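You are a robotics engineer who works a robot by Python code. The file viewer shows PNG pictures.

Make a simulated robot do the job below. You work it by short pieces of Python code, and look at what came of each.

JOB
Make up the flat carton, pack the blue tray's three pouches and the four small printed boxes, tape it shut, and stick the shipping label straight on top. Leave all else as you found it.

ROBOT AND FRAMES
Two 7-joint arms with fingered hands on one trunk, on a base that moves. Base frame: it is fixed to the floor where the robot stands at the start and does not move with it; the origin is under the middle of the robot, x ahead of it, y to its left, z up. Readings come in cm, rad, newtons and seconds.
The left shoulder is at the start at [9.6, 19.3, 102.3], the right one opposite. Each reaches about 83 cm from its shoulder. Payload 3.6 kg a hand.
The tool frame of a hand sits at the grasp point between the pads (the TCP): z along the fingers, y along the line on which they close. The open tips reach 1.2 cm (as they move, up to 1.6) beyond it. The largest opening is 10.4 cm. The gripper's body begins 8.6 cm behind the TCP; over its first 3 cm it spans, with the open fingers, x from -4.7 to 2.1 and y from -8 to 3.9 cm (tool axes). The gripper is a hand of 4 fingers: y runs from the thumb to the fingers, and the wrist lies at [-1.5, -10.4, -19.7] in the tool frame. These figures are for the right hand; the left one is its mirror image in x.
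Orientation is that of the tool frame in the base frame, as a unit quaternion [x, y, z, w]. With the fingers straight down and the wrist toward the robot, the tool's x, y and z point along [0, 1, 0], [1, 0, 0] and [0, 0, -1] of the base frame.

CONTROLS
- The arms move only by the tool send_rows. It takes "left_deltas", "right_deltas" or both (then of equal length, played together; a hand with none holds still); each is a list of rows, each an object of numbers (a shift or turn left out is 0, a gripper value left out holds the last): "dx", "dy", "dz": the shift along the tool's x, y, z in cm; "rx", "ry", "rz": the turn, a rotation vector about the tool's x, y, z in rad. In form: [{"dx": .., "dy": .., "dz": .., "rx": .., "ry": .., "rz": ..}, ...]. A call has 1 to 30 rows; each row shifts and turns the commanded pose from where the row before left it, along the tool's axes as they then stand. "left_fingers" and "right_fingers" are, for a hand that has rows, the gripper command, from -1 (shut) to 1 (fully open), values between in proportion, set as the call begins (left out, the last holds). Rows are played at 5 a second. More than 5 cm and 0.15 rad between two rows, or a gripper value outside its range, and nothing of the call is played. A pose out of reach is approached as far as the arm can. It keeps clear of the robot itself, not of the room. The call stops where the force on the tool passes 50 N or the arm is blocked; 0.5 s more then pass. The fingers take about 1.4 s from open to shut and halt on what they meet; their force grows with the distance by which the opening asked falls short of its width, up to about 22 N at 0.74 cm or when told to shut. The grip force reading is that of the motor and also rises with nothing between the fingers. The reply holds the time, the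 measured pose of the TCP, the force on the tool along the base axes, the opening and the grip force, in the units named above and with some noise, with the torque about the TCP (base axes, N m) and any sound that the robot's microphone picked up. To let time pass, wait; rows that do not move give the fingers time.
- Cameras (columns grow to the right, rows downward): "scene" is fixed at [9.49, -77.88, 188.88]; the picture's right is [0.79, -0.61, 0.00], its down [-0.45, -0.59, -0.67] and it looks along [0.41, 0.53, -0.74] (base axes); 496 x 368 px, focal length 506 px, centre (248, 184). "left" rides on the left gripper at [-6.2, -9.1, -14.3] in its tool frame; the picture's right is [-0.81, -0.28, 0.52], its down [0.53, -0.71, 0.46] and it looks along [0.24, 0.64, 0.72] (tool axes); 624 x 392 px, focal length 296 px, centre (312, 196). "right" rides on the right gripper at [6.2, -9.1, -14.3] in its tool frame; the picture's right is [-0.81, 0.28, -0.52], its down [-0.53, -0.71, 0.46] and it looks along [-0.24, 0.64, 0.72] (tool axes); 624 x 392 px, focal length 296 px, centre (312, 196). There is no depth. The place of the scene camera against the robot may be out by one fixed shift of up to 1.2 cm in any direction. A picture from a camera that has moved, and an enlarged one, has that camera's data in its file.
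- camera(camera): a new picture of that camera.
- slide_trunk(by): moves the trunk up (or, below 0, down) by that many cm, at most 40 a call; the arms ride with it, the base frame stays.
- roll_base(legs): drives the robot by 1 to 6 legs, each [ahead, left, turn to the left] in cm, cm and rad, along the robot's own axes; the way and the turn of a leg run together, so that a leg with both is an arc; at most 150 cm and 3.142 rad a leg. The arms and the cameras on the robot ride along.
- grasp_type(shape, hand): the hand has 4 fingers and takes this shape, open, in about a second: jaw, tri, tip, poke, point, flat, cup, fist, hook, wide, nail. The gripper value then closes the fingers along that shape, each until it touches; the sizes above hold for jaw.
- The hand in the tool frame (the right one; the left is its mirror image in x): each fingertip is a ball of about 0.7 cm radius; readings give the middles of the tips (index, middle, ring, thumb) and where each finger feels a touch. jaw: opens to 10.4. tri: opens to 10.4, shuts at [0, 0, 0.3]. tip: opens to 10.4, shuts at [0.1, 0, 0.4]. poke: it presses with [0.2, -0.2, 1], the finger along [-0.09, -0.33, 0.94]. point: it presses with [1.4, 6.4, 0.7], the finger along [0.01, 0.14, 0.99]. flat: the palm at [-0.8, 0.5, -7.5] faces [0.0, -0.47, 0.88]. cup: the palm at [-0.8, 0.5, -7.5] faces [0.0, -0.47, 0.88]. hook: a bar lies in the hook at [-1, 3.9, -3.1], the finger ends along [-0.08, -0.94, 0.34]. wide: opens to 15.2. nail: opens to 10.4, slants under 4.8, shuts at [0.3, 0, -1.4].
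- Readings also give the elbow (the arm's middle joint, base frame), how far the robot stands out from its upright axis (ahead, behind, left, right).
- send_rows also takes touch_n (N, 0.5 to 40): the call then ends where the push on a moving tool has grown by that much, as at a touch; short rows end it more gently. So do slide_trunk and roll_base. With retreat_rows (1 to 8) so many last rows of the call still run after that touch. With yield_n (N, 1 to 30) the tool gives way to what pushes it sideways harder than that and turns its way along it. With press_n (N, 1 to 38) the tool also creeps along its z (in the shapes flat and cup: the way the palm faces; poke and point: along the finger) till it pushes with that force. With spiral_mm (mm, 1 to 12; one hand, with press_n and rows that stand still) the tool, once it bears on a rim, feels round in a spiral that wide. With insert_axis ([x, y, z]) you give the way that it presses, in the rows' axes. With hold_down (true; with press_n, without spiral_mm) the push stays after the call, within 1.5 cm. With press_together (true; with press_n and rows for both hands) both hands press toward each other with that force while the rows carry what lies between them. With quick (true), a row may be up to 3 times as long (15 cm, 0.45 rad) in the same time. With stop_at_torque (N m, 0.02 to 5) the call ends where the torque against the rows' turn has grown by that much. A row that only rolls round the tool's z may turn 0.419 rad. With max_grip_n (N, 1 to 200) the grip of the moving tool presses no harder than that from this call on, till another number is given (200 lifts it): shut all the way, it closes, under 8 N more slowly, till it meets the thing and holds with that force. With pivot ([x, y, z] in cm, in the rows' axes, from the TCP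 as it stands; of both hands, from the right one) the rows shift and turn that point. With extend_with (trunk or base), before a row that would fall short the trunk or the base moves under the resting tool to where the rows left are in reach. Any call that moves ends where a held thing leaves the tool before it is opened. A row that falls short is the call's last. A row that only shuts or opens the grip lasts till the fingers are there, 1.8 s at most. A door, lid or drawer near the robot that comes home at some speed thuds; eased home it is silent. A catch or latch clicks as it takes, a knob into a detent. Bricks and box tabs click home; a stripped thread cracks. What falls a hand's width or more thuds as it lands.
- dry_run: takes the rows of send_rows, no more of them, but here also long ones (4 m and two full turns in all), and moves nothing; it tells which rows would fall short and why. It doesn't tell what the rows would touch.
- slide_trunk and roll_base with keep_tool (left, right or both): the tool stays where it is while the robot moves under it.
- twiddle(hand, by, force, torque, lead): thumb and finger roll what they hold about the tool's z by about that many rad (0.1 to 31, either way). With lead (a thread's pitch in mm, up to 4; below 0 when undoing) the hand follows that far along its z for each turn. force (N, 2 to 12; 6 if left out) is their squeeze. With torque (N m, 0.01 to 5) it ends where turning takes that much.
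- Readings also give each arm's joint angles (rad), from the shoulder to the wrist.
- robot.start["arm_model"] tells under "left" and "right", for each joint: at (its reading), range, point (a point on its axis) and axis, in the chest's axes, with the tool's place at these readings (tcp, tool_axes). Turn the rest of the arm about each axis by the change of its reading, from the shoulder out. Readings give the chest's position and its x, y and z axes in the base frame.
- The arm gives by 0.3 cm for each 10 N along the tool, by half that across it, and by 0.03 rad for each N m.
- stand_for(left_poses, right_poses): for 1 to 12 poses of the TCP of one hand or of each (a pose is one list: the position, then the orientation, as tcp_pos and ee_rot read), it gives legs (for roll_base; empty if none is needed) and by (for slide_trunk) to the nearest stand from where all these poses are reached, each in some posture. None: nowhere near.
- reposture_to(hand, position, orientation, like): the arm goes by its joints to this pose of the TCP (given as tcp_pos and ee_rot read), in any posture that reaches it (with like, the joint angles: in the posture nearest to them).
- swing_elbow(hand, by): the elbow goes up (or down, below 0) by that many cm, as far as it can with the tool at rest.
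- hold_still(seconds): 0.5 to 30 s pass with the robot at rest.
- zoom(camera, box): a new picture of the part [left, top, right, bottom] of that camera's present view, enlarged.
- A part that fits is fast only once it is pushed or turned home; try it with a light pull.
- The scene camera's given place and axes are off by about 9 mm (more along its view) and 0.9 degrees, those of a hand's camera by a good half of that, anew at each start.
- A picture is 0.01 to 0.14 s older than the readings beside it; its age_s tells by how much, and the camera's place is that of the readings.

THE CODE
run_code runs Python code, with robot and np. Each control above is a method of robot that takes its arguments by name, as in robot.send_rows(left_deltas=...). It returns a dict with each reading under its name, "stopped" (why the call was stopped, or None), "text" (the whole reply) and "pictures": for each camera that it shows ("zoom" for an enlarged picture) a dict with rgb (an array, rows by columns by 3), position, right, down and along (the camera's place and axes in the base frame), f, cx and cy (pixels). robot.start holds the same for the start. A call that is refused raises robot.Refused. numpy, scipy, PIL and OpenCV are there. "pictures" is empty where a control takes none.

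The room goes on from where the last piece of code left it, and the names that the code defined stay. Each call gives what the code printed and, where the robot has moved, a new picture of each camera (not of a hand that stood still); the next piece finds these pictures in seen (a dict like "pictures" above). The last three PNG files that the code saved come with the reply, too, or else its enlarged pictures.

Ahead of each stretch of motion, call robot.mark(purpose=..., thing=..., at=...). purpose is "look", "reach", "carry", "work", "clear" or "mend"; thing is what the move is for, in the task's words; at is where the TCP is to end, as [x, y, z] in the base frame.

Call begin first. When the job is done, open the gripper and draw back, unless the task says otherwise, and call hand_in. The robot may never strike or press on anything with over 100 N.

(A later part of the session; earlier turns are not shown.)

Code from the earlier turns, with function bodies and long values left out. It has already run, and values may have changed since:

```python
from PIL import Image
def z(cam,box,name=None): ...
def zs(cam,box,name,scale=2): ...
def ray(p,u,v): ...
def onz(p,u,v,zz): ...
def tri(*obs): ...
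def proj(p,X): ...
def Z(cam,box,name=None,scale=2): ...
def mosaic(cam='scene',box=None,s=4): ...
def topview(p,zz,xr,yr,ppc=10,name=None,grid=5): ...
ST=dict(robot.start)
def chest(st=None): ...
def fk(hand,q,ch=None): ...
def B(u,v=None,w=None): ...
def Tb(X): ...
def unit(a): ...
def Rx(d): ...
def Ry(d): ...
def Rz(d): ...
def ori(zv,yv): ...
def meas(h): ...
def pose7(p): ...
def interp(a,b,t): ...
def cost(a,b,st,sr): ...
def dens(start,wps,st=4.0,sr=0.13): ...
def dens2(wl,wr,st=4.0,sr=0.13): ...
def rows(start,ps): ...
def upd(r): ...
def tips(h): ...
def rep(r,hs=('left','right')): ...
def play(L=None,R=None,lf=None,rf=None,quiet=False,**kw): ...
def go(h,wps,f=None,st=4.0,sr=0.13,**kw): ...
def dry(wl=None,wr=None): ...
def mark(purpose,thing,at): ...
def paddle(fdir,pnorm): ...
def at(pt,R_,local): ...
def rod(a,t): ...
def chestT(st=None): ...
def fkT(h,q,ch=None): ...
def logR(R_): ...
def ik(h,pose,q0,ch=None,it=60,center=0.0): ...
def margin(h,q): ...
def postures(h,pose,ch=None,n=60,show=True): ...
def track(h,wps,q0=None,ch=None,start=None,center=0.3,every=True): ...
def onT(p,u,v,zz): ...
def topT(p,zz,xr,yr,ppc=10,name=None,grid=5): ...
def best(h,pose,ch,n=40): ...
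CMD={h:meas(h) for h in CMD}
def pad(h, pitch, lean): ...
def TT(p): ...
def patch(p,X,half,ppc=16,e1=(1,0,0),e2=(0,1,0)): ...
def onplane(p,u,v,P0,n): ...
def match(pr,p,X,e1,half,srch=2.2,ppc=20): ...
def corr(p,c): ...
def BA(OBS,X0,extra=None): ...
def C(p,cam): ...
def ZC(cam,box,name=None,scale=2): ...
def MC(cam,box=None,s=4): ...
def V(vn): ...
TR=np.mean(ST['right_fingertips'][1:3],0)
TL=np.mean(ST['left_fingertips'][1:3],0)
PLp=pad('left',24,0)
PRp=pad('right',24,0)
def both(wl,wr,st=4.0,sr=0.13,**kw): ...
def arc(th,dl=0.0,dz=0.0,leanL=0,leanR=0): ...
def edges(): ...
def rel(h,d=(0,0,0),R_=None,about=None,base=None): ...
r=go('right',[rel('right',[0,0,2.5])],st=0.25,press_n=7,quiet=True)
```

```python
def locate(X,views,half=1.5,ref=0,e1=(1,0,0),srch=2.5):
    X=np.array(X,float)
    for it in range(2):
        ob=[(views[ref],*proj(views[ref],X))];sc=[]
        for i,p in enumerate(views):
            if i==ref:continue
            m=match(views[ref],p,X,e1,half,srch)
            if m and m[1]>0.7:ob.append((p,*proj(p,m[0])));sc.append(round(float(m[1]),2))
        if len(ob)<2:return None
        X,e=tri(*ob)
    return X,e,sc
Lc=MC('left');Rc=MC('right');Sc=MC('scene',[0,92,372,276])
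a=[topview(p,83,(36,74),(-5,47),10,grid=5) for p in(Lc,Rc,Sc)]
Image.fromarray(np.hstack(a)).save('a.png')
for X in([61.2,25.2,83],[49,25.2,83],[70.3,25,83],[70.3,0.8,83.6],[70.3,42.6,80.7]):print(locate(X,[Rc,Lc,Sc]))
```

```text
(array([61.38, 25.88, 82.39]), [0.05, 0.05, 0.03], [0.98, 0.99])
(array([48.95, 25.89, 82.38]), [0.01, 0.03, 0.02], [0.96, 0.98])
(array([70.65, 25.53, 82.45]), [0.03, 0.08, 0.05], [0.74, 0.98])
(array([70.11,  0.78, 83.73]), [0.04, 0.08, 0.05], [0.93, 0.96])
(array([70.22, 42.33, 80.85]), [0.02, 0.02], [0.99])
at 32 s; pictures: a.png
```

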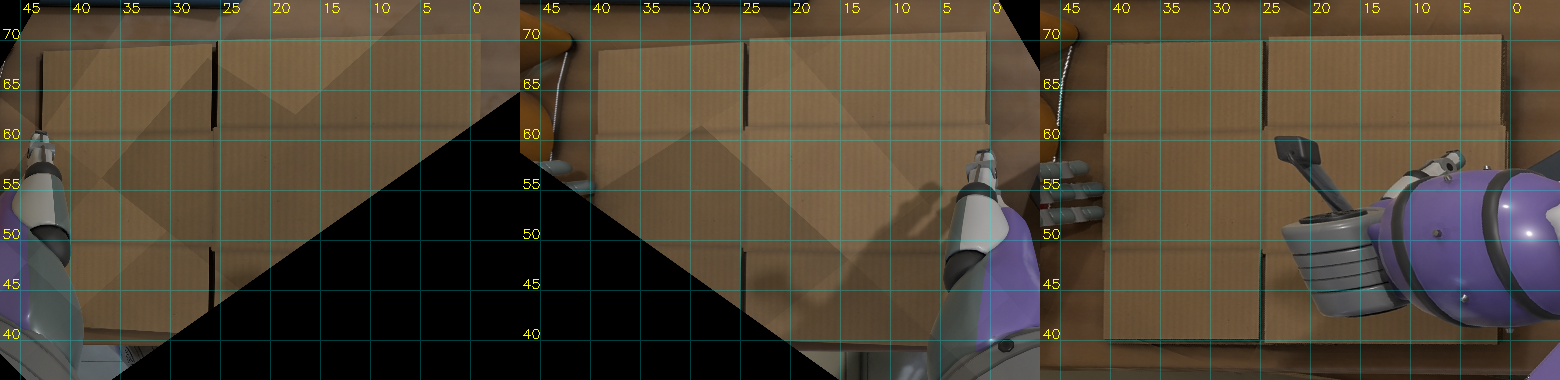

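```python
r=play(R=[CMD['right']]*8,press_n=14,quiet=True);rep(r);print(tips('left'),tips('right'))
Lc=MC('left');Rc=MC('right');Sc=MC('scene',[0,92,372,276])
for X in([61.3,26.2,82.6],[49,26.2,82.6],[70.1,1.5,83.6],[70.3,43,80.7]):print(locate(X,[Rc,Lc,Sc]))
Z('scene',[130,100,200,150],'b.png');
```

```text
t 33.8 stopped: None
  left p [53.35 36.72 89.02] err [-0.14  0.18 -0.02] 1.8deg F [0.56 6.89 6.2 ] M [ 0.98 -0.07  0.07] gap 0.0 grip 0.1 
      q [ 1.08  1.17 -0.66  1.66  1.61 -1.13  1.55] elbow [ 15.52  50.48 106.47]
  right p [50.61  7.49 91.35] err [0. 0. 0.] 0.0deg F [-0.06 -9.24  0.2 ] M [-0.74  0.01 -0.18] gap 0.0 grip 0.0 
      q [ 1.71  0.81 -1.54  2.34 -2.36  1.22  0.11] elbow [ 42.28 -33.37 108.65]
  > left_mean force: [1.44, 6.7, 2.93]
  > left_touch: [-, [1.17, 10.87, -1.5], [3.35, 10.09, -2.0], -]
  > right_mean force: [-1.87, -8.27, -0.3]
  > right_touch: [-, [-1.05, 10.48, -1.56], [-3.24, 9.61, -2.06], -]
  > right joints allow a turn about the tool's z of: [5.934, -0.349]
[[57.35 43.22 83.04]
 [55.89 43.47 81.24]
 [53.47 43.51 81.17]
 [58.22 43.59 88.46]] [[54.64  1.05 85.31]
 [52.99  0.43 83.38]
 [50.66  0.44 83.41]
 [55.45  0.64 90.74]]
(array([61.68, 26.22, 82.46]), [0.15, 0.03, 0.18], [0.98, 0.89])
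(array([49.1 , 26.36, 82.4 ]), [0.06, 0.09, 0.04], [0.97, 0.99])
(array([69.92,  1.47, 83.81]), [0.01, 0.04, 0.04], [0.91, 0.97])
(array([70.06, 42.23, 81.13]), [0.05, 0.05], [0.99])
at 34 s; pictures: scene, right, b.png
```

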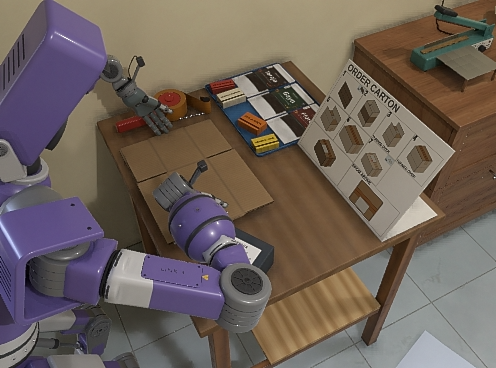

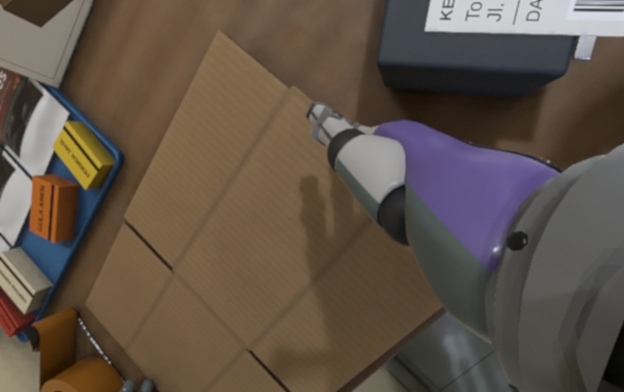

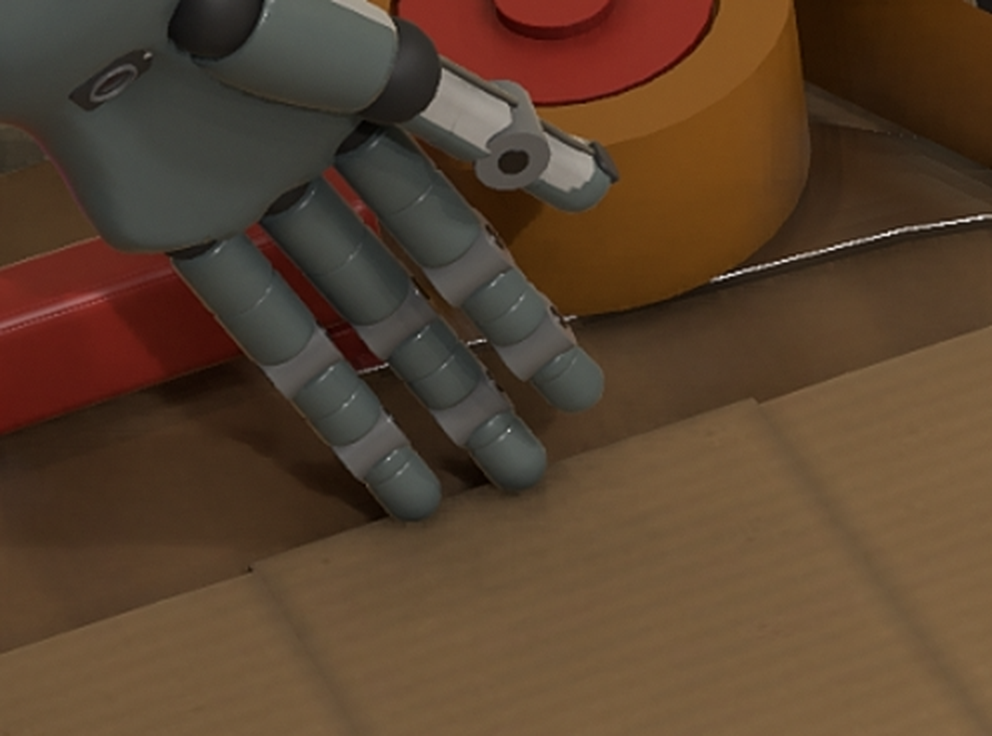

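```python
CMD['left']=at([54.8,43.3,80.9],PLp,TL)
r=both([at([54.8,43.0,80.95],pad('left',24,5),TL)],[rel('right',[0,1.0,0.1],Rx(4),about=TR)],st=0.25,sr=0.02,quiet=True);rep(r);print(tips('left'),tips('right'))
Lc=MC('left');Rc=MC('right');Sc=MC('scene',[0,92,372,276])
for X in([61.3,26.2,82.6],[49,26.2,82.6],[70.1,1.5,83.6],[70.3,43,80.7]):print(locate(X,[Rc,Lc,Sc]))
Z('scene',[130,100,200,150],'b.png');
```

```text
t 35.2 stopped: None
  left p [53.38 37.56 89.84] err [-0.11  0.58  0.19] 2.4deg F [ 1.37 11.08  4.9 ] M [ 1.31 -0.21  0.01] gap 0.0 grip 0.0 
      q [ 1.07  1.17 -0.62  1.6   1.72 -1.14  1.47] elbow [ 15.14  50.78 106.38]
  right p [50.76  7.76 91.92] err [ 0.15 -0.15  0.  ] 0.6deg F [ -0.82 -13.12   0.2 ] M [-1.03  0.02 -0.18] gap 0.0 grip 0.1 
      q [ 1.69  0.84 -1.52  2.35 -2.38  1.17  0.12] elbow [ 41.79 -34.34 108.37]
  > left_touch: [-, [1.42, 11.21, -1.87], [3.39, 10.57, -2.41], -]
  > right_touch: [-, [-1.06, 10.58, -1.71], [-3.24, 9.74, -2.17], -]
  > left joints allow a turn about the tool's z of: [2.269, -1.396]
  > right joints allow a turn about the tool's z of: [5.236, -0.349]
[[57.37 43.58 83.38]
 [55.93 43.81 81.41]
 [53.48 44.04 81.32]
 [58.23 44.38 88.75]] [[54.73  1.65 85.46]
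 [53.11  1.11 83.49]
 [50.69  1.14 83.49]
 [55.55  0.93 90.88]]
(array([61.56, 26.52, 82.41]), [0.08, 0.1, 0.03], [0.98, 0.99])
(array([49.14, 26.55, 82.41]), [0.08, 0.08, 0.06], [0.96, 0.99])
(array([69.92,  1.46, 83.9 ]), [0.02, 0.09, 0.07], [0.89, 0.95])
(array([70.52, 43.34, 80.45]), [0.04, 0.04], [0.96])
at 35 s; pictures: scene, right, left, b.png
```

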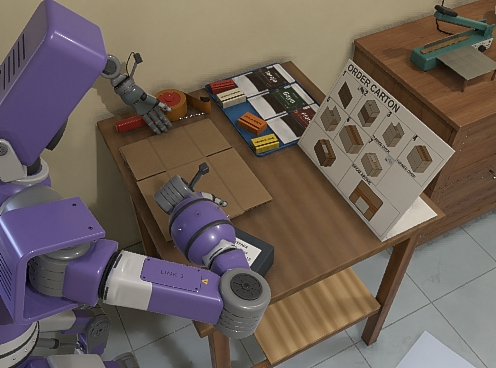

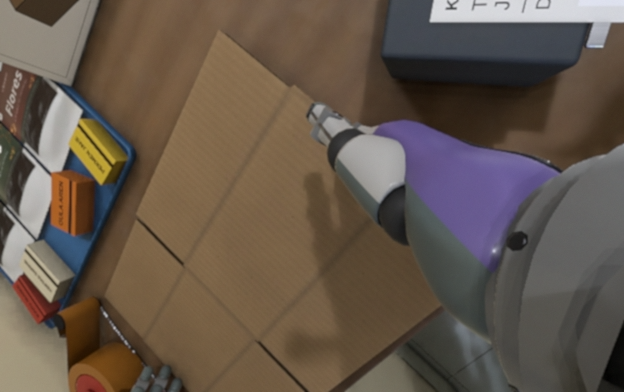

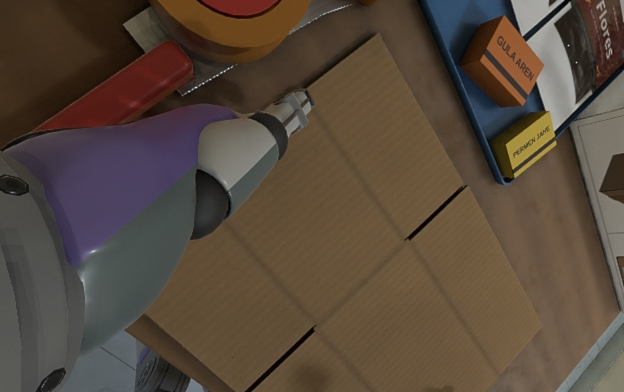

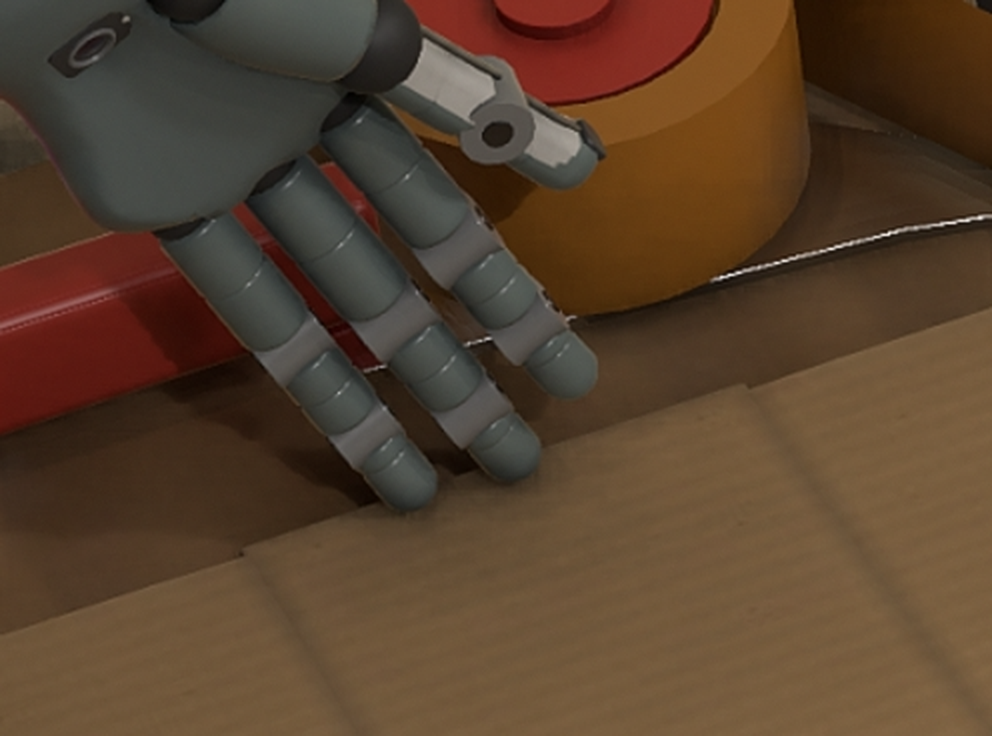

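```python
def palm(h,pitch,yaw=None,roll=0):
    # palm down, fingers forward, turned inward in the palm's plane by yaw, then pitched down
    if yaw is None: yaw=24
    return Rx(roll)@Ry(pitch)@Rz(-yaw if h=='left' else yaw)@paddle([1,0,0],[0,0,-1])
PE=palm('left',22)
print((np.array(ST['left_fingertips'])-TL)@PE.T)
c0=chestT()
for back in(0,10):
    ch=(c0[0]-Tb([back,0,0]),c0[1]);print('back',back)
    q=ik('left',at([54.8-back,44,88],PLp,TL),ST['left_joint angles'],ch)[0]
    track('left',[at([44-back/2,36,92],interp((0,PLp),(0,PE),0.5)[1],TL),at([37,23,83],PE,TL),at([38.5,23,80.8],PE,TL),at([48,23,81],PE,TL),at([48,34,81],PE,TL)],q0=q,ch=ch)
    track('right',[at([55,22,81.8],PRp,TR),at([50,1,81.8],pad('right',24,-25),TR),at([52,19,96],pad('right',24,0),TR),at([52,25,95],pad('right',24,25),TR)],q0=ST['right_joint angles'],ch=ch)
dry([at([54.8,44,88],PLp,TL),at([44,36,92],interp((0,PLp),(0,PE),0.5)[1],TL),at([37,23,83],PE,TL),at([38.5,23,80.8],PE,TL),at([48,23,81],PE,TL)]);
```

```text
[[-1.97 -2.68  0.3 ]
 [-0.05 -1.24 -0.12]
 [ 0.1   1.21  0.08]
 [-6.77 -3.59  2.82]]
back 0
   left [ 1.02  1.94 -0.91  2.46  1.63 -0.47  0.98] err 0.000 m 0.05 elbow [  2.65  50.34 125.4 ] wrist [ 26.57  40.82 112.17]
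   left [ 0.95  1.65 -1.64  2.51 -0.62 -0.41  1.69] err 0.069 m 0.00 elbow [  5.35  52.19 116.24] wrist [16.59 33.84 96.89]
   left [ 0.83  1.56 -1.5   2.46 -0.52 -0.45  1.6 ] err 0.000 m 0.05 elbow [  6.59  52.25 113.84] wrist [17.99 33.21 95.25]
   left [ 0.92  1.38 -1.26  2.31  0.23 -0.45  1.02] err 0.000 m 0.09 elbow [  9.95  51.71 109.16] wrist [27.49 33.21 95.45]
   left [ 0.93  1.57 -1.24  2.08  1.36 -0.1  -0.07] err 0.000 m 0.27 elbow [  7.37  52.4  114.59] wrist [27.48 44.2  95.46]
   right [ 1.88  0.11 -1.71  1.68 -2.29  1.1   0.26] err 0.000 m 0.24 elbow [ 47.43 -12.21 110.68] wrist [ 44.78  16.27 106.19]
   right [ 0.85  1.07 -0.86  2.39 -2.42  0.69 -0.21] err 0.001 m 0.12 elbow [ 28.92 -41.35 101.46] wrist [ 39.79 -14.51 101.48]
   right [ 2.15  0.2  -1.53  1.93 -2.    1.31  0.29] err 0.000 m 0.10 elbow [ 48.17 -14.96 119.39] wrist [ 41.78  13.27 120.39]
   right [ 2.25 -0.35 -1.68  1.19 -1.72  1.49 -0.03] err 0.000 m 0.05 elbow [ 42.24   1.22 121.62] wrist [ 41.78  30.1  119.52]
back 10
   left [ 0.92  1.77 -0.71  2.29  1.67 -0.62  0.96] err 0.000 m 0.22 elbow [ -4.19  50.21 121.45] wrist [ 21.57  40.81 112.17]
   left [ 0.65  1.47 -0.96  2.36  0.32 -0.41  0.95] err 0.000 m 0.13 elbow [ -1.94  50.45 111.64] wrist [16.49 33.21 97.45]
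   left [ 0.67  1.38 -0.97  2.27  0.39 -0.41  0.84] err 0.000 m 0.24 elbow [ -1.28  49.93 108.94] wrist [17.99 33.21 95.25]
   left [ 0.99  1.16 -1.04  2.03  0.83 -0.53  0.45] err 0.000 m 0.32 elbow [  4.35  48.19 104.3 ] wrist [27.49 33.2  95.46]
   left [ 1.05  1.32 -1.09  1.79  1.64 -0.38 -0.33] err 0.000 m 0.55 elbow [  2.34  49.87 108.62] wrist [27.48 44.2  95.46]
   right [ 1.88  0.03 -1.66  1.24 -2.08  0.94 -0.12] err 0.000 m 0.28 elbow [ 37.1  -11.27 110.81] wrist [ 44.78  16.27 106.19]
   right [ 1.31  0.98 -1.19  2.05 -2.14  0.57 -0.35] err 0.000 m 0.46 elbow [ 26.12 -39.9  104.11] wrist [ 39.79 -14.5  101.48]
   right [ 2.11  0.17 -1.51  1.55 -1.93  1.19 -0.05] err 0.000 m 0.45 elbow [ 38.3  -15.4  118.28] wrist [ 41.78  13.27 120.39]
   right [ 2.04 -0.4  -1.37  0.71 -2.11  1.53 -0.41] err 0.201 m 0.00 elbow [ 31.7    0.86 119.79] wrist [ 43.37  27.36 119.5 ]
left hand would fall short: row 3, 4 (row 3: joint 4 at its end (1 is at the shoulder); short by 15.2 cm and 0.803 rad; another posture of the arm reaches the last pose; with extend_with the robot looks for a place from which the rows are in reach)
left fingertips at the last pose, as now bent (base frame): [[48.6, 12.2, 81.3], [50.8, 13.4, 80.9], [51.3, 15.7, 81.1], [43.7, 12.2, 83.7]]
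at 35 s; pictures: scene
```

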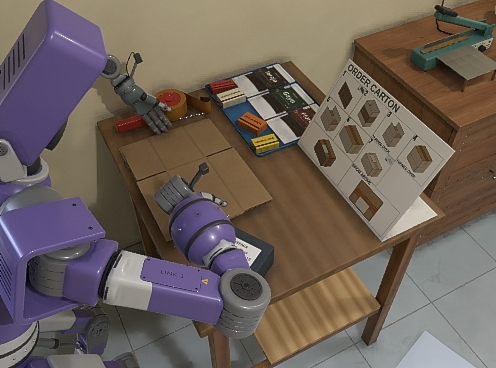

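```python
mark('clear','flat carton',at([52,0,86],PRp,TR)[0])
both([at([54.8,43.5,81.0],pad('left',24,3),TL),at([54.8,43.6,81.0],pad('left',24,2),TL),at([54.8,44.7,81.6],PLp,TL)],
     [at([52,0.9,83.0],PRp,TR),at([52,0.6,81.1],PRp,TR),at([52,-0.5,81.3],PRp,TR)],st=0.6,quiet=True)
both([at([54.8,44.2,85],PLp,TL),at([54,42,90],PLp,TL)],[at([52,0,85],PRp,TR),at([53,6,87],PRp,TR)],st=3.5,quiet=True)
mark('reach','flat carton',at([54,22,82],PRp,TR)[0])
r=upd(robot.roll_base(legs=[[-11,0,0]],keep_tool='right'));CMD={h:meas(h) for h in CMD};rep(r);print(chestT()[0],ST['stands out'])
Lc=MC('left');Rc=MC('right');Sc=MC('scene',[0,92,372,276])
a=[topview(p,81.35,(34,74),(-5,49),11,grid=5) for p in(Lc,Rc,Sc)]
Image.fromarray(np.hstack(a)).save('a.png')
```

```text
t 41.4 stopped: None
  left p [41.58 33.23 98.17] err [0. 0. 0.] 0.0deg F [-0.3   1.17  0.1 ] M [0.01 0.01 0.05] gap 0.0 grip 0.0 
      q [ 1.21  1.22 -0.58  1.78  1.69 -1.29  1.7 ] elbow [  4.72  49.44 108.81]
  right p [51.47 13.15 95.31] err [0. 0. 0.] 0.0deg F [ 0.96 -0.85 -0.3 ] M [-0.02  0.01  0.01] gap 0.0 grip 0.0 
      q [ 1.83  0.56 -1.44  1.82 -2.1   1.1  -0.17] elbow [ 35.32 -27.85 110.35]
[  1.02   0.13 117.69] [61.9, 26.0, 55.1, 39.6]
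at 41 s; pictures: scene, right, left, a.png
```

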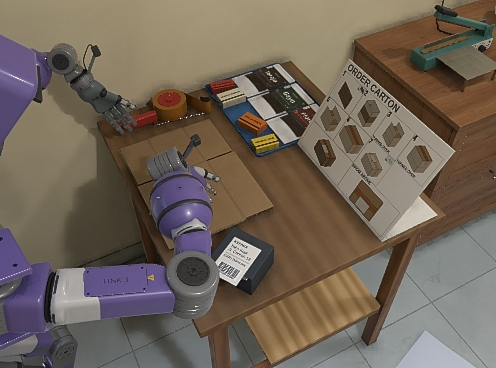

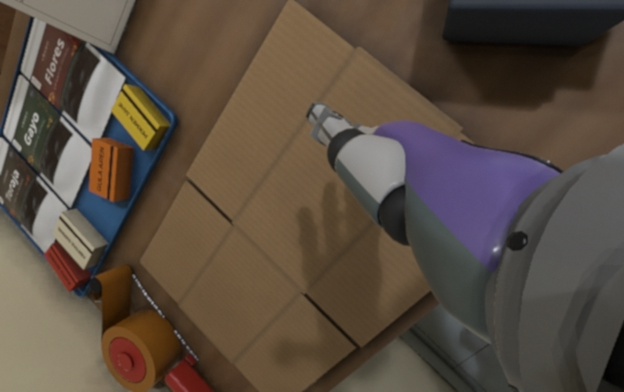

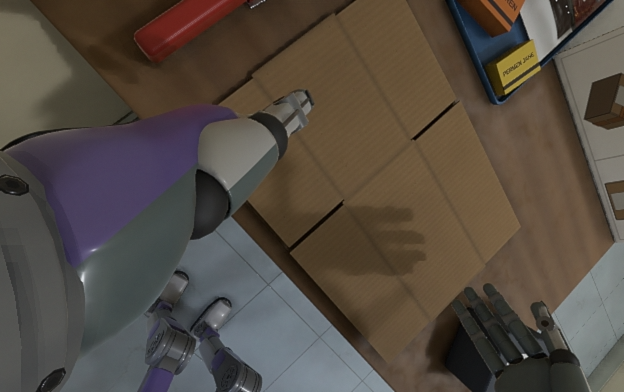

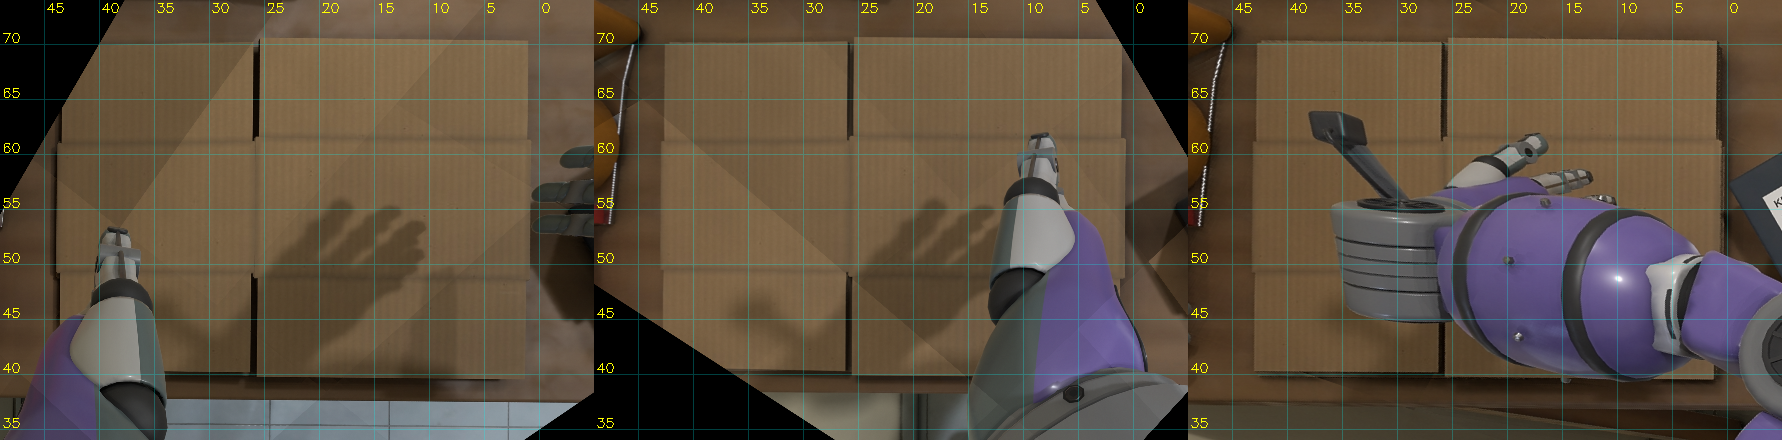

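```python
wl=[at([41,33,91],interp((0,PLp),(0,PE),0.5)[1],TL),at([37.3,22.3,83.5],PE,TL)]
wr=[at([53.5,16,86],PRp,TR),at([54,22,82.8],PRp,TR)]
r=dry(wl+[at([38.5,22.3,80.8],PE,TL),at([48,23,81],PE,TL)]);dry(None,wr)
if 'fall short' not in r['text']:
    mark('reach','flat carton',wl[-1][0]);both(wl,wr)
    print(tips('left'),tips('right'))
    Lc=MC('left');Rc=MC('right');Image.fromarray(Lc['rgb']).resize((1248,784)).save('a.png')
```

```text
every row is in reach
left fingertips at the last pose, as now bent (base frame): [[48.8, 12.4, 81.3], [51.0, 13.4, 80.9], [51.4, 15.9, 80.9], [43.9, 12.3, 83.8]]
every row is in reach
right fingertips at the last pose, as now bent (base frame): [[59.5, 12.8, 84.8], [57.9, 12.5, 82.8], [55.6, 13.0, 82.8], [60.3, 12.1, 90.1]]
t 45.0 stopped: None
  left p [27.28 23.22 80.39] err [ 0.06 -0.38  0.1 ] 0.5deg F [-0.31  0.66 -0.3 ] M [-0.05 -0.02 -0.01] gap 0.0 grip 0.0 
      q [ 0.58  1.41 -0.81  2.35  0.47 -0.47  0.79] elbow [ -2.83  50.08 109.67]
  right p [52.64 28.77 90.93] err [-0.04  0.03  0.04] 0.4deg F [ 0.07  0.21 -0.3 ] M [-0.01  0.01  0.01] gap 0.0 grip 0.0 
      q [ 1.79  0.03 -1.49  1.25 -2.18  1.05 -0.2 ] elbow [ 35.46 -11.14 108.39]
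  > left joints allow a turn about the tool's z of: [0.0, -0.698]
  > right joints allow a turn about the tool's z of: [1.222, -0.698]
[[35.28 19.27 83.98]
 [37.31 20.68 83.61]
 [37.28 23.11 83.62]
 [30.51 18.31 86.44]] [[56.62 22.39 84.71]
 [55.11 21.95 82.88]
 [52.66 22.02 82.91]
 [57.54 21.98 90.18]]
at 45 s; pictures: scene, right, left, a.png
```

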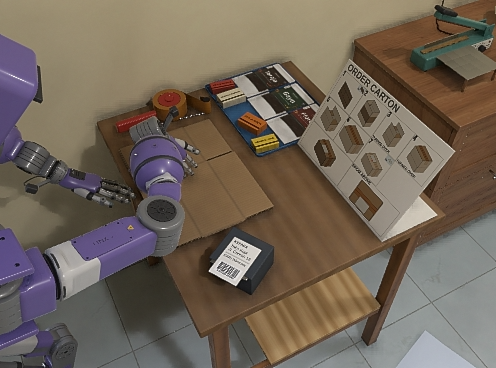

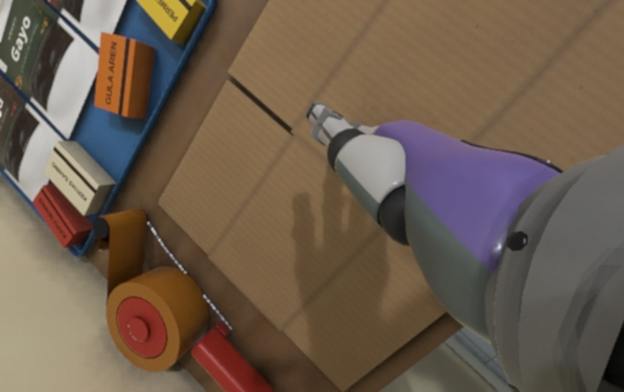

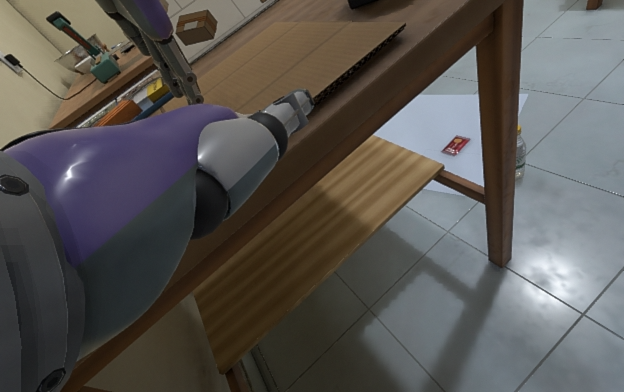

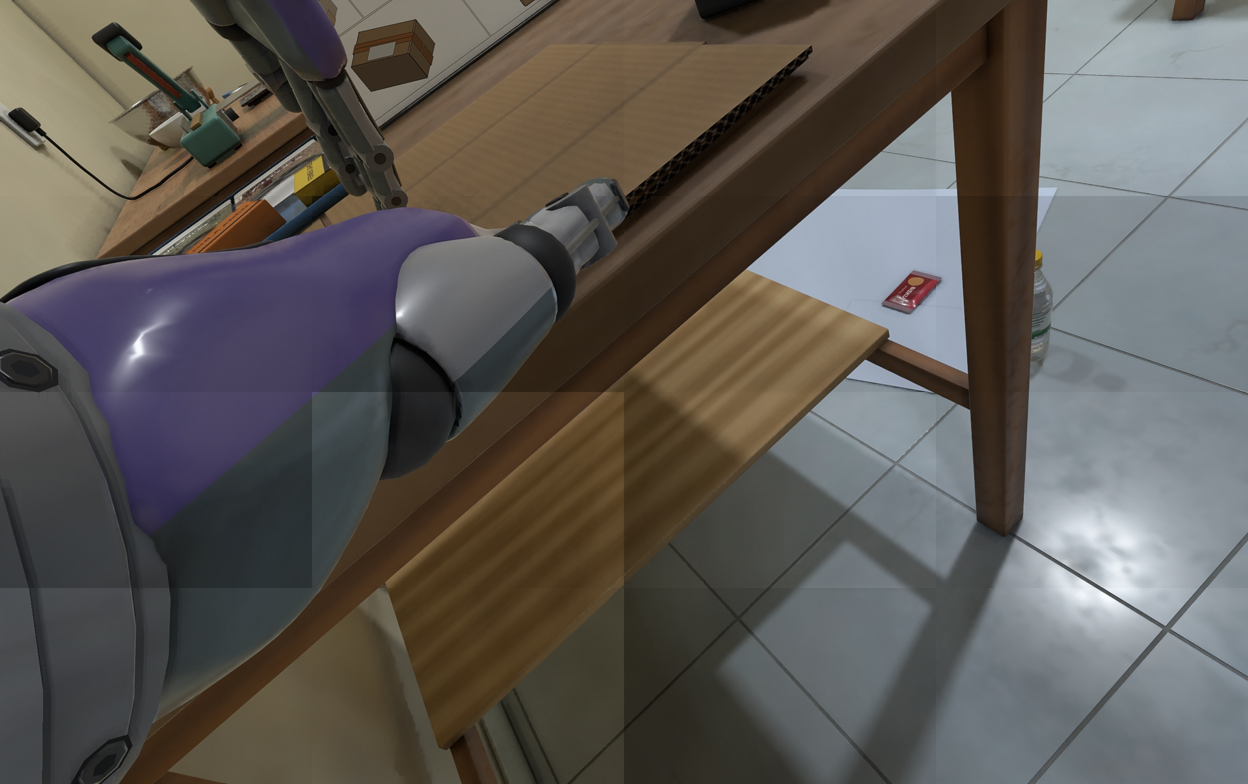

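```python
a0=Z('left',[305,15,415,115])
mark('work','flat carton',at([54,22,82],PRp,TR)[0])
go('right',[at([54,22,81.8],PRp,TR)],st=0.15,touch_n=5);print(tips('right'))
a1=Z('left',[305,15,415,115])
Image.fromarray(np.hstack([a0['rgb'][:,200:1100],a1['rgb'][:,200:1100]])).save('a.png')
```

```text
t 46.9 stopped: stopped in row 7 (right hand): the force on the tool changed by as much as was asked; the commanded pose now lies on the row's line, as far along as the tool got
  right p [52.45 28.76 90.25] err [-0.23  0.02  0.36] 0.5deg F [-1.12  0.01  0.7 ] M [-0.1  -0.03  0.02] gap 0.0 grip 0.0 
      q [ 1.78  0.02 -1.5   1.24 -2.19  1.05 -0.19] elbow [ 35.11 -11.23 108.28]
  > right_touch: [-, [-1.57, 11.41, -1.78], -, -]
  > right joints allow a turn about the tool's z of: [1.222, -0.698]
  > stopped in row 7 (right hand): the force on the tool changed by as much as was asked; the commanded pose now lies on the row's line, as far along as the tool got
[[56.38 22.43 84.21]
 [54.94 22.06 82.15]
 [52.56 21.98 82.25]
 [57.33 21.96 89.51]]
at 47 s; pictures: scene, right, a.png
```

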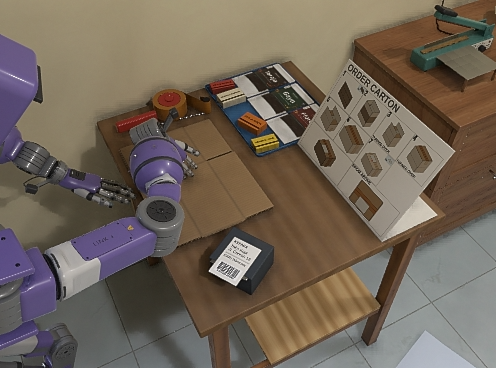

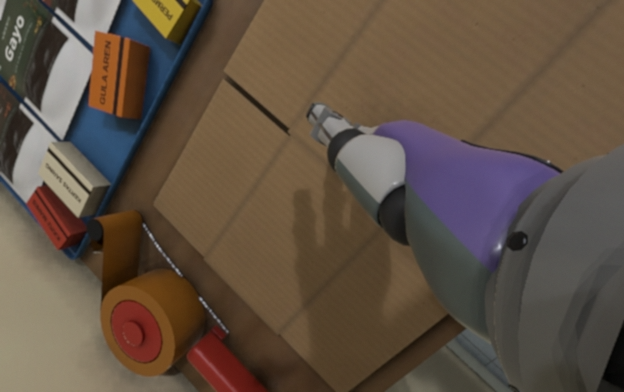

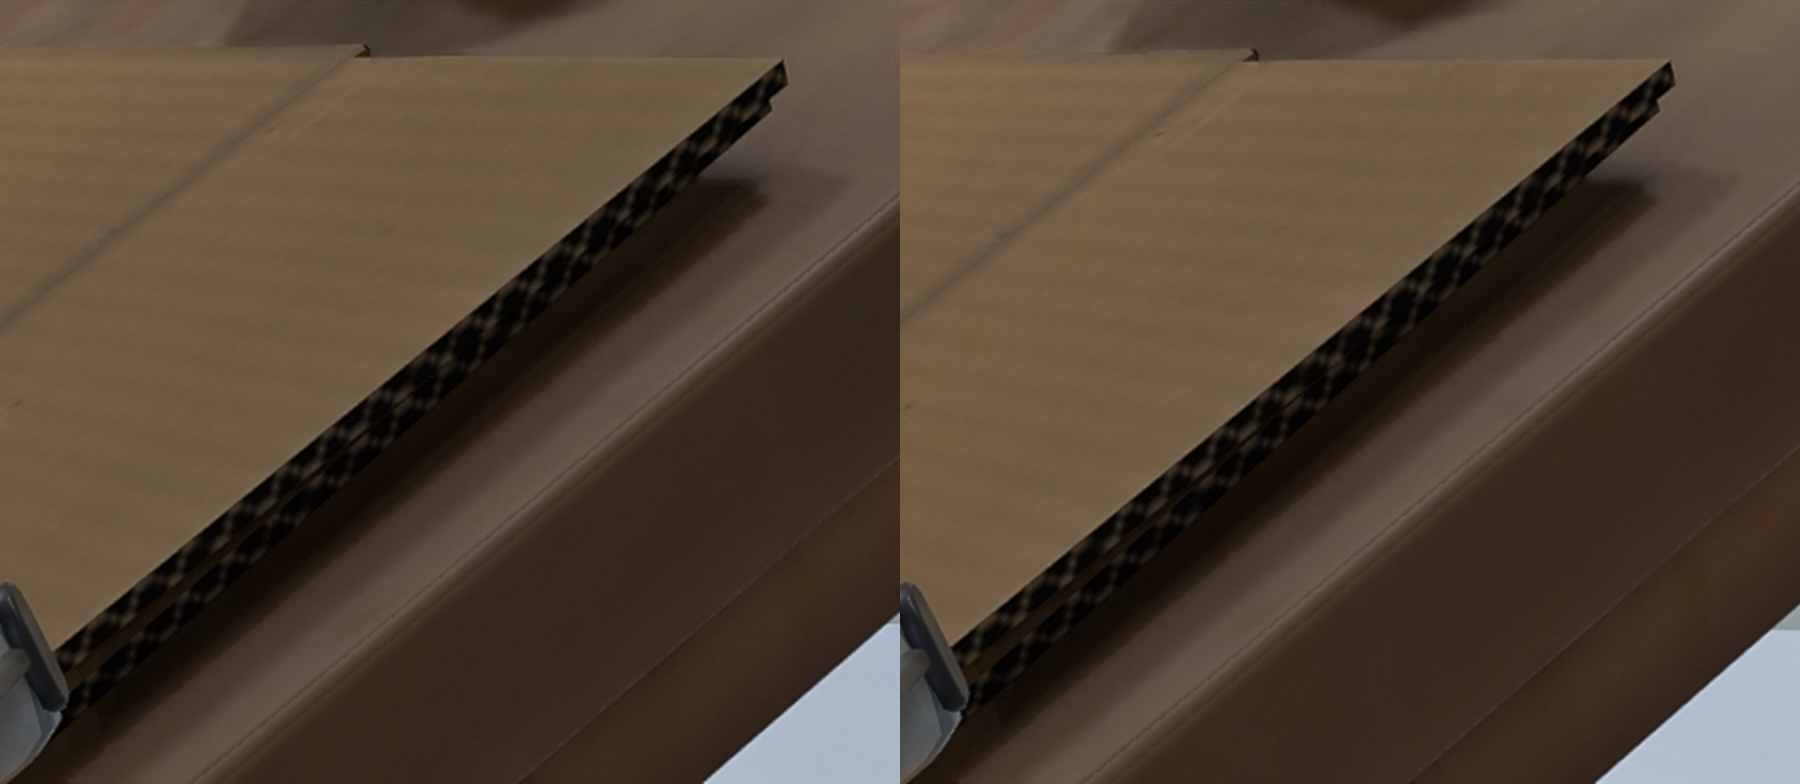

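```python
CMD['right']=at([53.8,22,82.17],PRp,TR)
both([at([38.0,22.5,81.6],PE,TL),at([38.3,22.5,80.85],PE,TL)],[at([53.8,22,82.0],PRp,TR),at([53.8,22,81.8],PRp,TR)],st=0.7)
print(tips('left'),tips('right'))
mark('reach','flat carton',at([39.3,22.5,80.8],PE,TL)[0])
go('left',[at([39.8,22.5,80.8],PE,TL)],st=0.12,touch_n=3);print(tips('left'))
rep(upd(robot.hold_still(seconds=0.5)))
Z('left',[305,15,415,115],'a.png');Z('scene',[100,165,182,226],'b.png');
```

```text
t 48.4 stopped: None
  left p [28.17 23.48 77.66] err [-0.05 -0.33  0.02] 0.3deg F [-0.25 -0.35 -0.7 ] M [0.02 0.   0.03] gap 0.0 grip 0.1 
      q [ 0.6   1.33 -0.85  2.26  0.49 -0.45  0.72] elbow [ -2.45  49.07 107.1 ]
  right p [52.53 28.64 90.18] err [ 0.05 -0.1   0.29] 1.0deg F [-0.56 -0.3   6.9 ] M [-0.48  0.01 -0.08] gap 0.0 grip 0.1 
      q [ 1.79  0.02 -1.5   1.23 -2.19  1.05 -0.2 ] elbow [ 35.26 -11.25 108.42]
  > right_touch: [-, [-1.47, 11.27, -1.62], [-3.54, 10.44, -2.26], -]
  > left joints allow a turn about the tool's z of: [0.175, -1.571]
  > right joints allow a turn about the tool's z of: [1.222, -0.698]
[[36.19 19.56 81.25]
 [38.22 20.98 80.87]
 [38.17 23.4  80.89]
 [31.43 18.57 83.7 ]] [[56.46 22.25 84.2 ]
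 [55.1  22.02 82.16]
 [52.65 21.89 82.19]
 [57.4  21.82 89.5 ]]
t 51.8 stopped: stopped in row 13 (left hand): the force on the tool changed by as much as was asked; the commanded pose now lies on the row's line, as far along as the tool got
  left p [29.75 23.46 77.48] err [ 0.03 -0.34 -0.11] 0.4deg F [-0.77 -0.23 -1.1 ] M [ 0.01  0.05 -0.01] gap 0.0 grip 0.1 
      q [ 0.66  1.29 -0.87  2.23  0.56 -0.48  0.65] elbow [ -1.88  48.58 106.15]
  > left_touch: [-, [1.6, 11.15, -2.43], -, -]
  > right_touch: [-, [-1.45, 11.35, -1.91], [-3.79, 10.57, -2.45], -]
  > left joints allow a turn about the tool's z of: [0.175, -1.571]
  > stopped in row 13 (left hand): the force on the tool changed by as much as was asked; the commanded pose now lies on the row's line, as far along as the tool got
[[37.77 19.53 81.06]
 [39.76 20.96 80.78]
 [39.76 23.37 80.69]
 [33.01 18.56 83.53]]
t 52.3 stopped: None
  left p [29.78 23.45 77.48] err [ 0.02 -0.01  0.  ] 0.1deg F [-0.81 -0.03 -0.2 ] M [-0.    0.06 -0.02] gap 0.0 grip 0.0 
      q [ 0.66  1.29 -0.87  2.23  0.57 -0.48  0.65] elbow [ -1.88  48.58 106.15]
  right p [52.53 28.6  90.17] err [ 0.05 -0.14  0.28] 1.1deg F [-0.48 -0.18  0.5 ] M [-0.03  0.   -0.01] gap 0.0 grip 0.0 
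      q [ 1.79  0.02 -1.5   1.24 -2.19  1.06 -0.19] elbow [ 35.01 -11.33 108.22]
  > left_mean force: [-0.75, 0.08, -0.88]
  > left_touch: [-, [1.5, 11.17, -2.33], -, -]
  > right_mean force: [-0.05, -0.15, 1.43]
  > right_touch: [-, [-1.53, 11.3, -1.62], -, -]
at 52 s; pictures: scene, left, a.png, b.png
```

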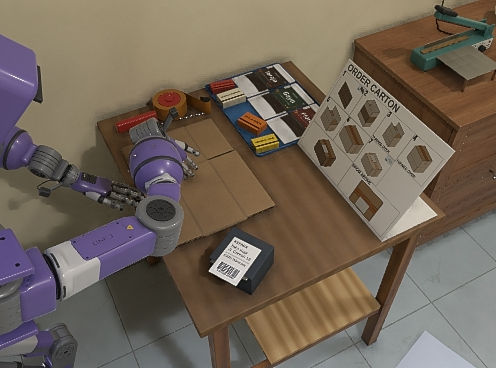

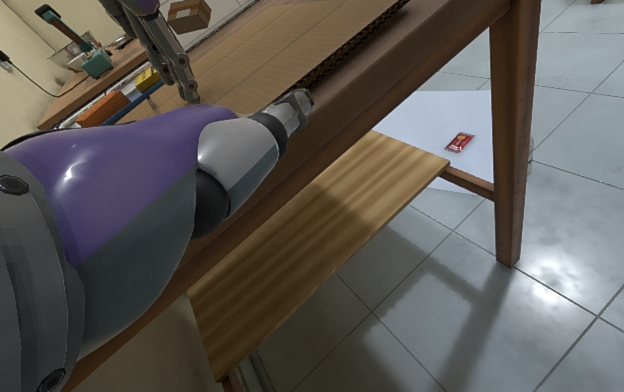

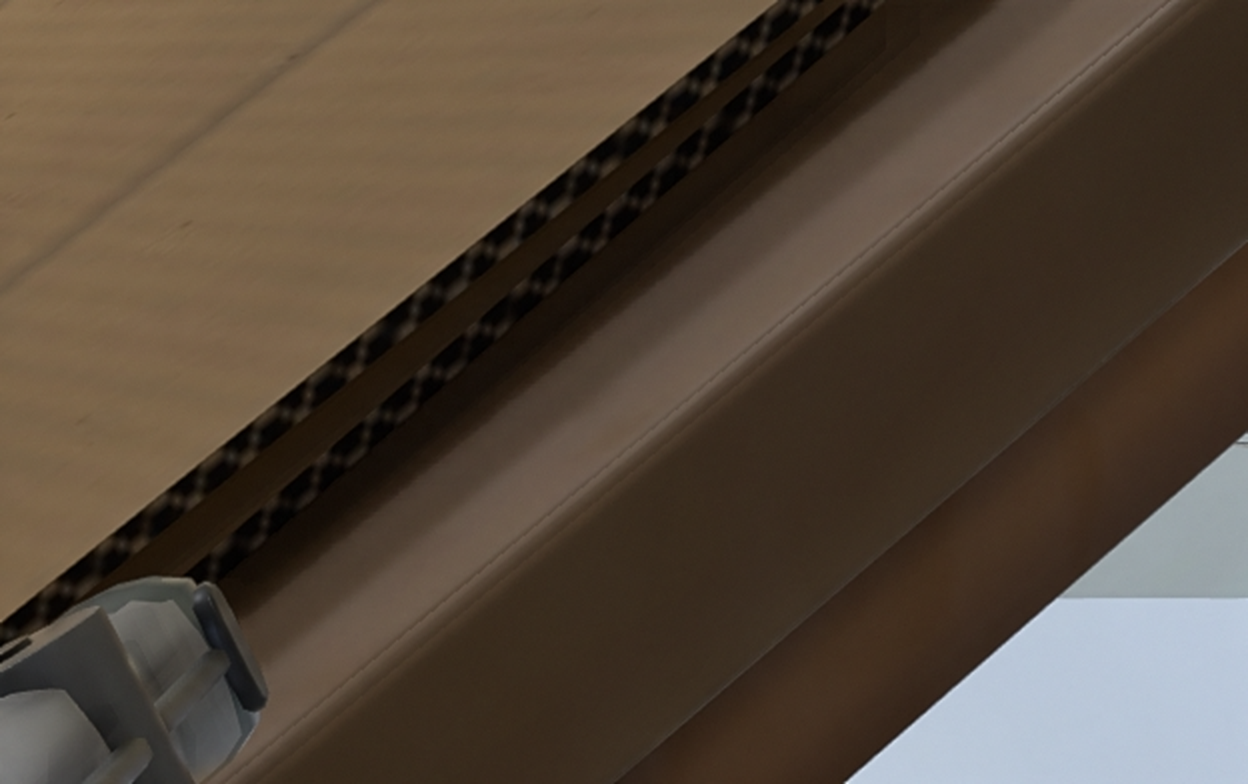

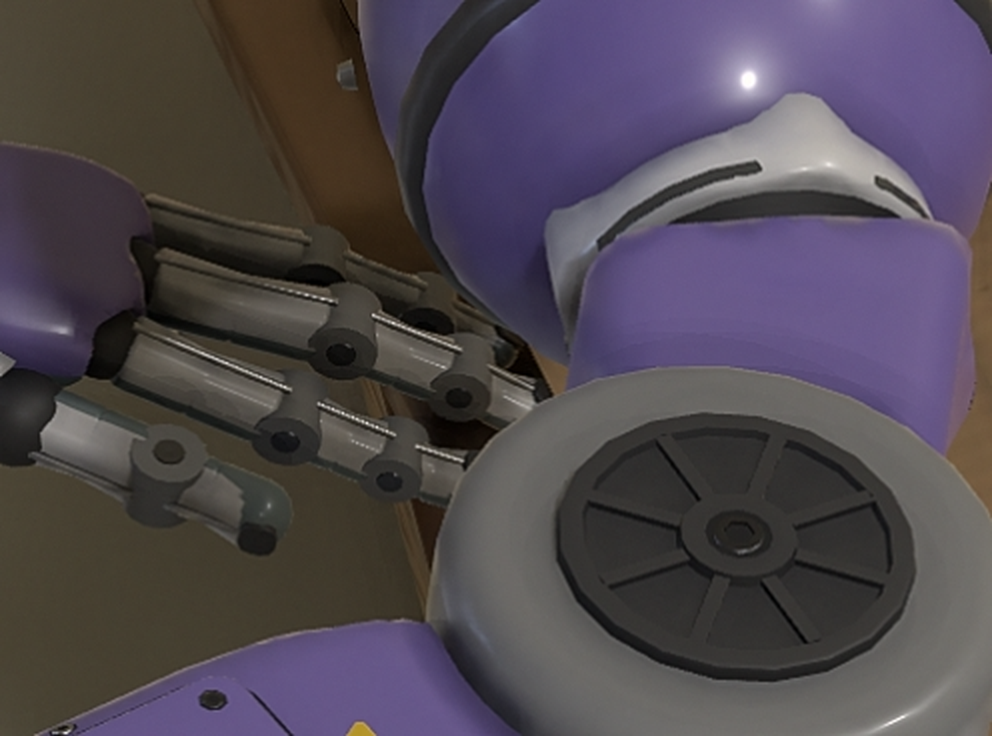

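```python
import re
def touches(h):
    p,R_=meas(h);t=ST['text']
    m=re.search(h+r'_touch: (.*)',t)
    return [p+R_@np.array(eval(x)) for x in re.findall(r'\[[-\d., ]+\]',m.group(1)) if ',' in x and re.search(r'\d',x)] if m else []
print(touches('left'),touches('right'))
def axis(h,d): return [float(x) for x in meas(h)[1].T@unit(d)]
CMD['right']=meas('right')
r=play(R=[CMD['right']]*4,press_n=6,insert_axis=axis('right',[0,0,-1]),hold_down=True)
mark('work','flat carton',rel('left',[1,0,2])[0])
r=go('left',[rel('left',[0.35,0,0.5]),rel('left',[0.9,0,1.3])],st=0.2,quiet=True);rep(r);print(tips('left'),touches('left'))
Z('left',[280,0,430,115],'a.png');
```

```text
[array([40.48, 21.23, 81.08])] [array([54.9 , 21.68, 81.27])]
t 53.6 stopped: None
  right p [52.53 28.69 90.08] err [ 0.    0.09 -0.09] 0.4deg F [-2.06  0.77  6.  ] M [-0.33  0.03 -0.07] gap 0.0 grip 0.1 
      q [ 1.79  0.01 -1.5   1.23 -2.19  1.06 -0.2 ] elbow [ 35.17 -10.93 108.34]
  > left_mean force: [0.0, -0.14, -0.04]
  > right_mean force: [-1.18, -0.03, 5.03]
  > right_still pressing with: 6
  > right_touch: [-, [-1.4, 11.46, -1.86], [-3.68, 10.52, -2.27], -]
  > right joints allow a turn about the tool's z of: [1.222, -0.698]
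t 55.9 stopped: None
  left p [30.37 23.48 78.89] err [-0.29  0.02  0.11] 0.3deg F [-2.1  -1.37 -2.4 ] M [ 0.03  0.19 -0.04] gap 0.0 grip 0.0 
      q [ 0.71  1.3  -0.87  2.24  0.64 -0.51  0.62] elbow [ -1.17  49.43 106.64]
  right p [52.62 28.65 90.2 ] err [ 0.09 -0.05  0.12] 0.4deg F [-0.65 -1.53  7.3 ] M [-0.59 -0.08  0.  ] gap 0.0 grip 0.1 
      q [ 1.79  0.01 -1.5   1.23 -2.19  1.06 -0.2 ] elbow [ 35.17 -10.93 108.34]
  > left_touch: [-, -, [3.71, 10.01, -2.37], -]
  > right_still pressing with: 6
  > right_touch: [-, [-1.52, 11.78, -2.67], [-3.69, 10.38, -2.22], -]
  > left joints allow a turn about the tool's z of: [0.175, -1.571]
[[38.4  19.55 82.44]
 [40.2  20.9  81.66]
 [40.34 23.4  81.63]
 [33.65 18.59 84.93]] [array([40.86, 23.68, 81.98])]
at 56 s; pictures: scene, left, a.png
```

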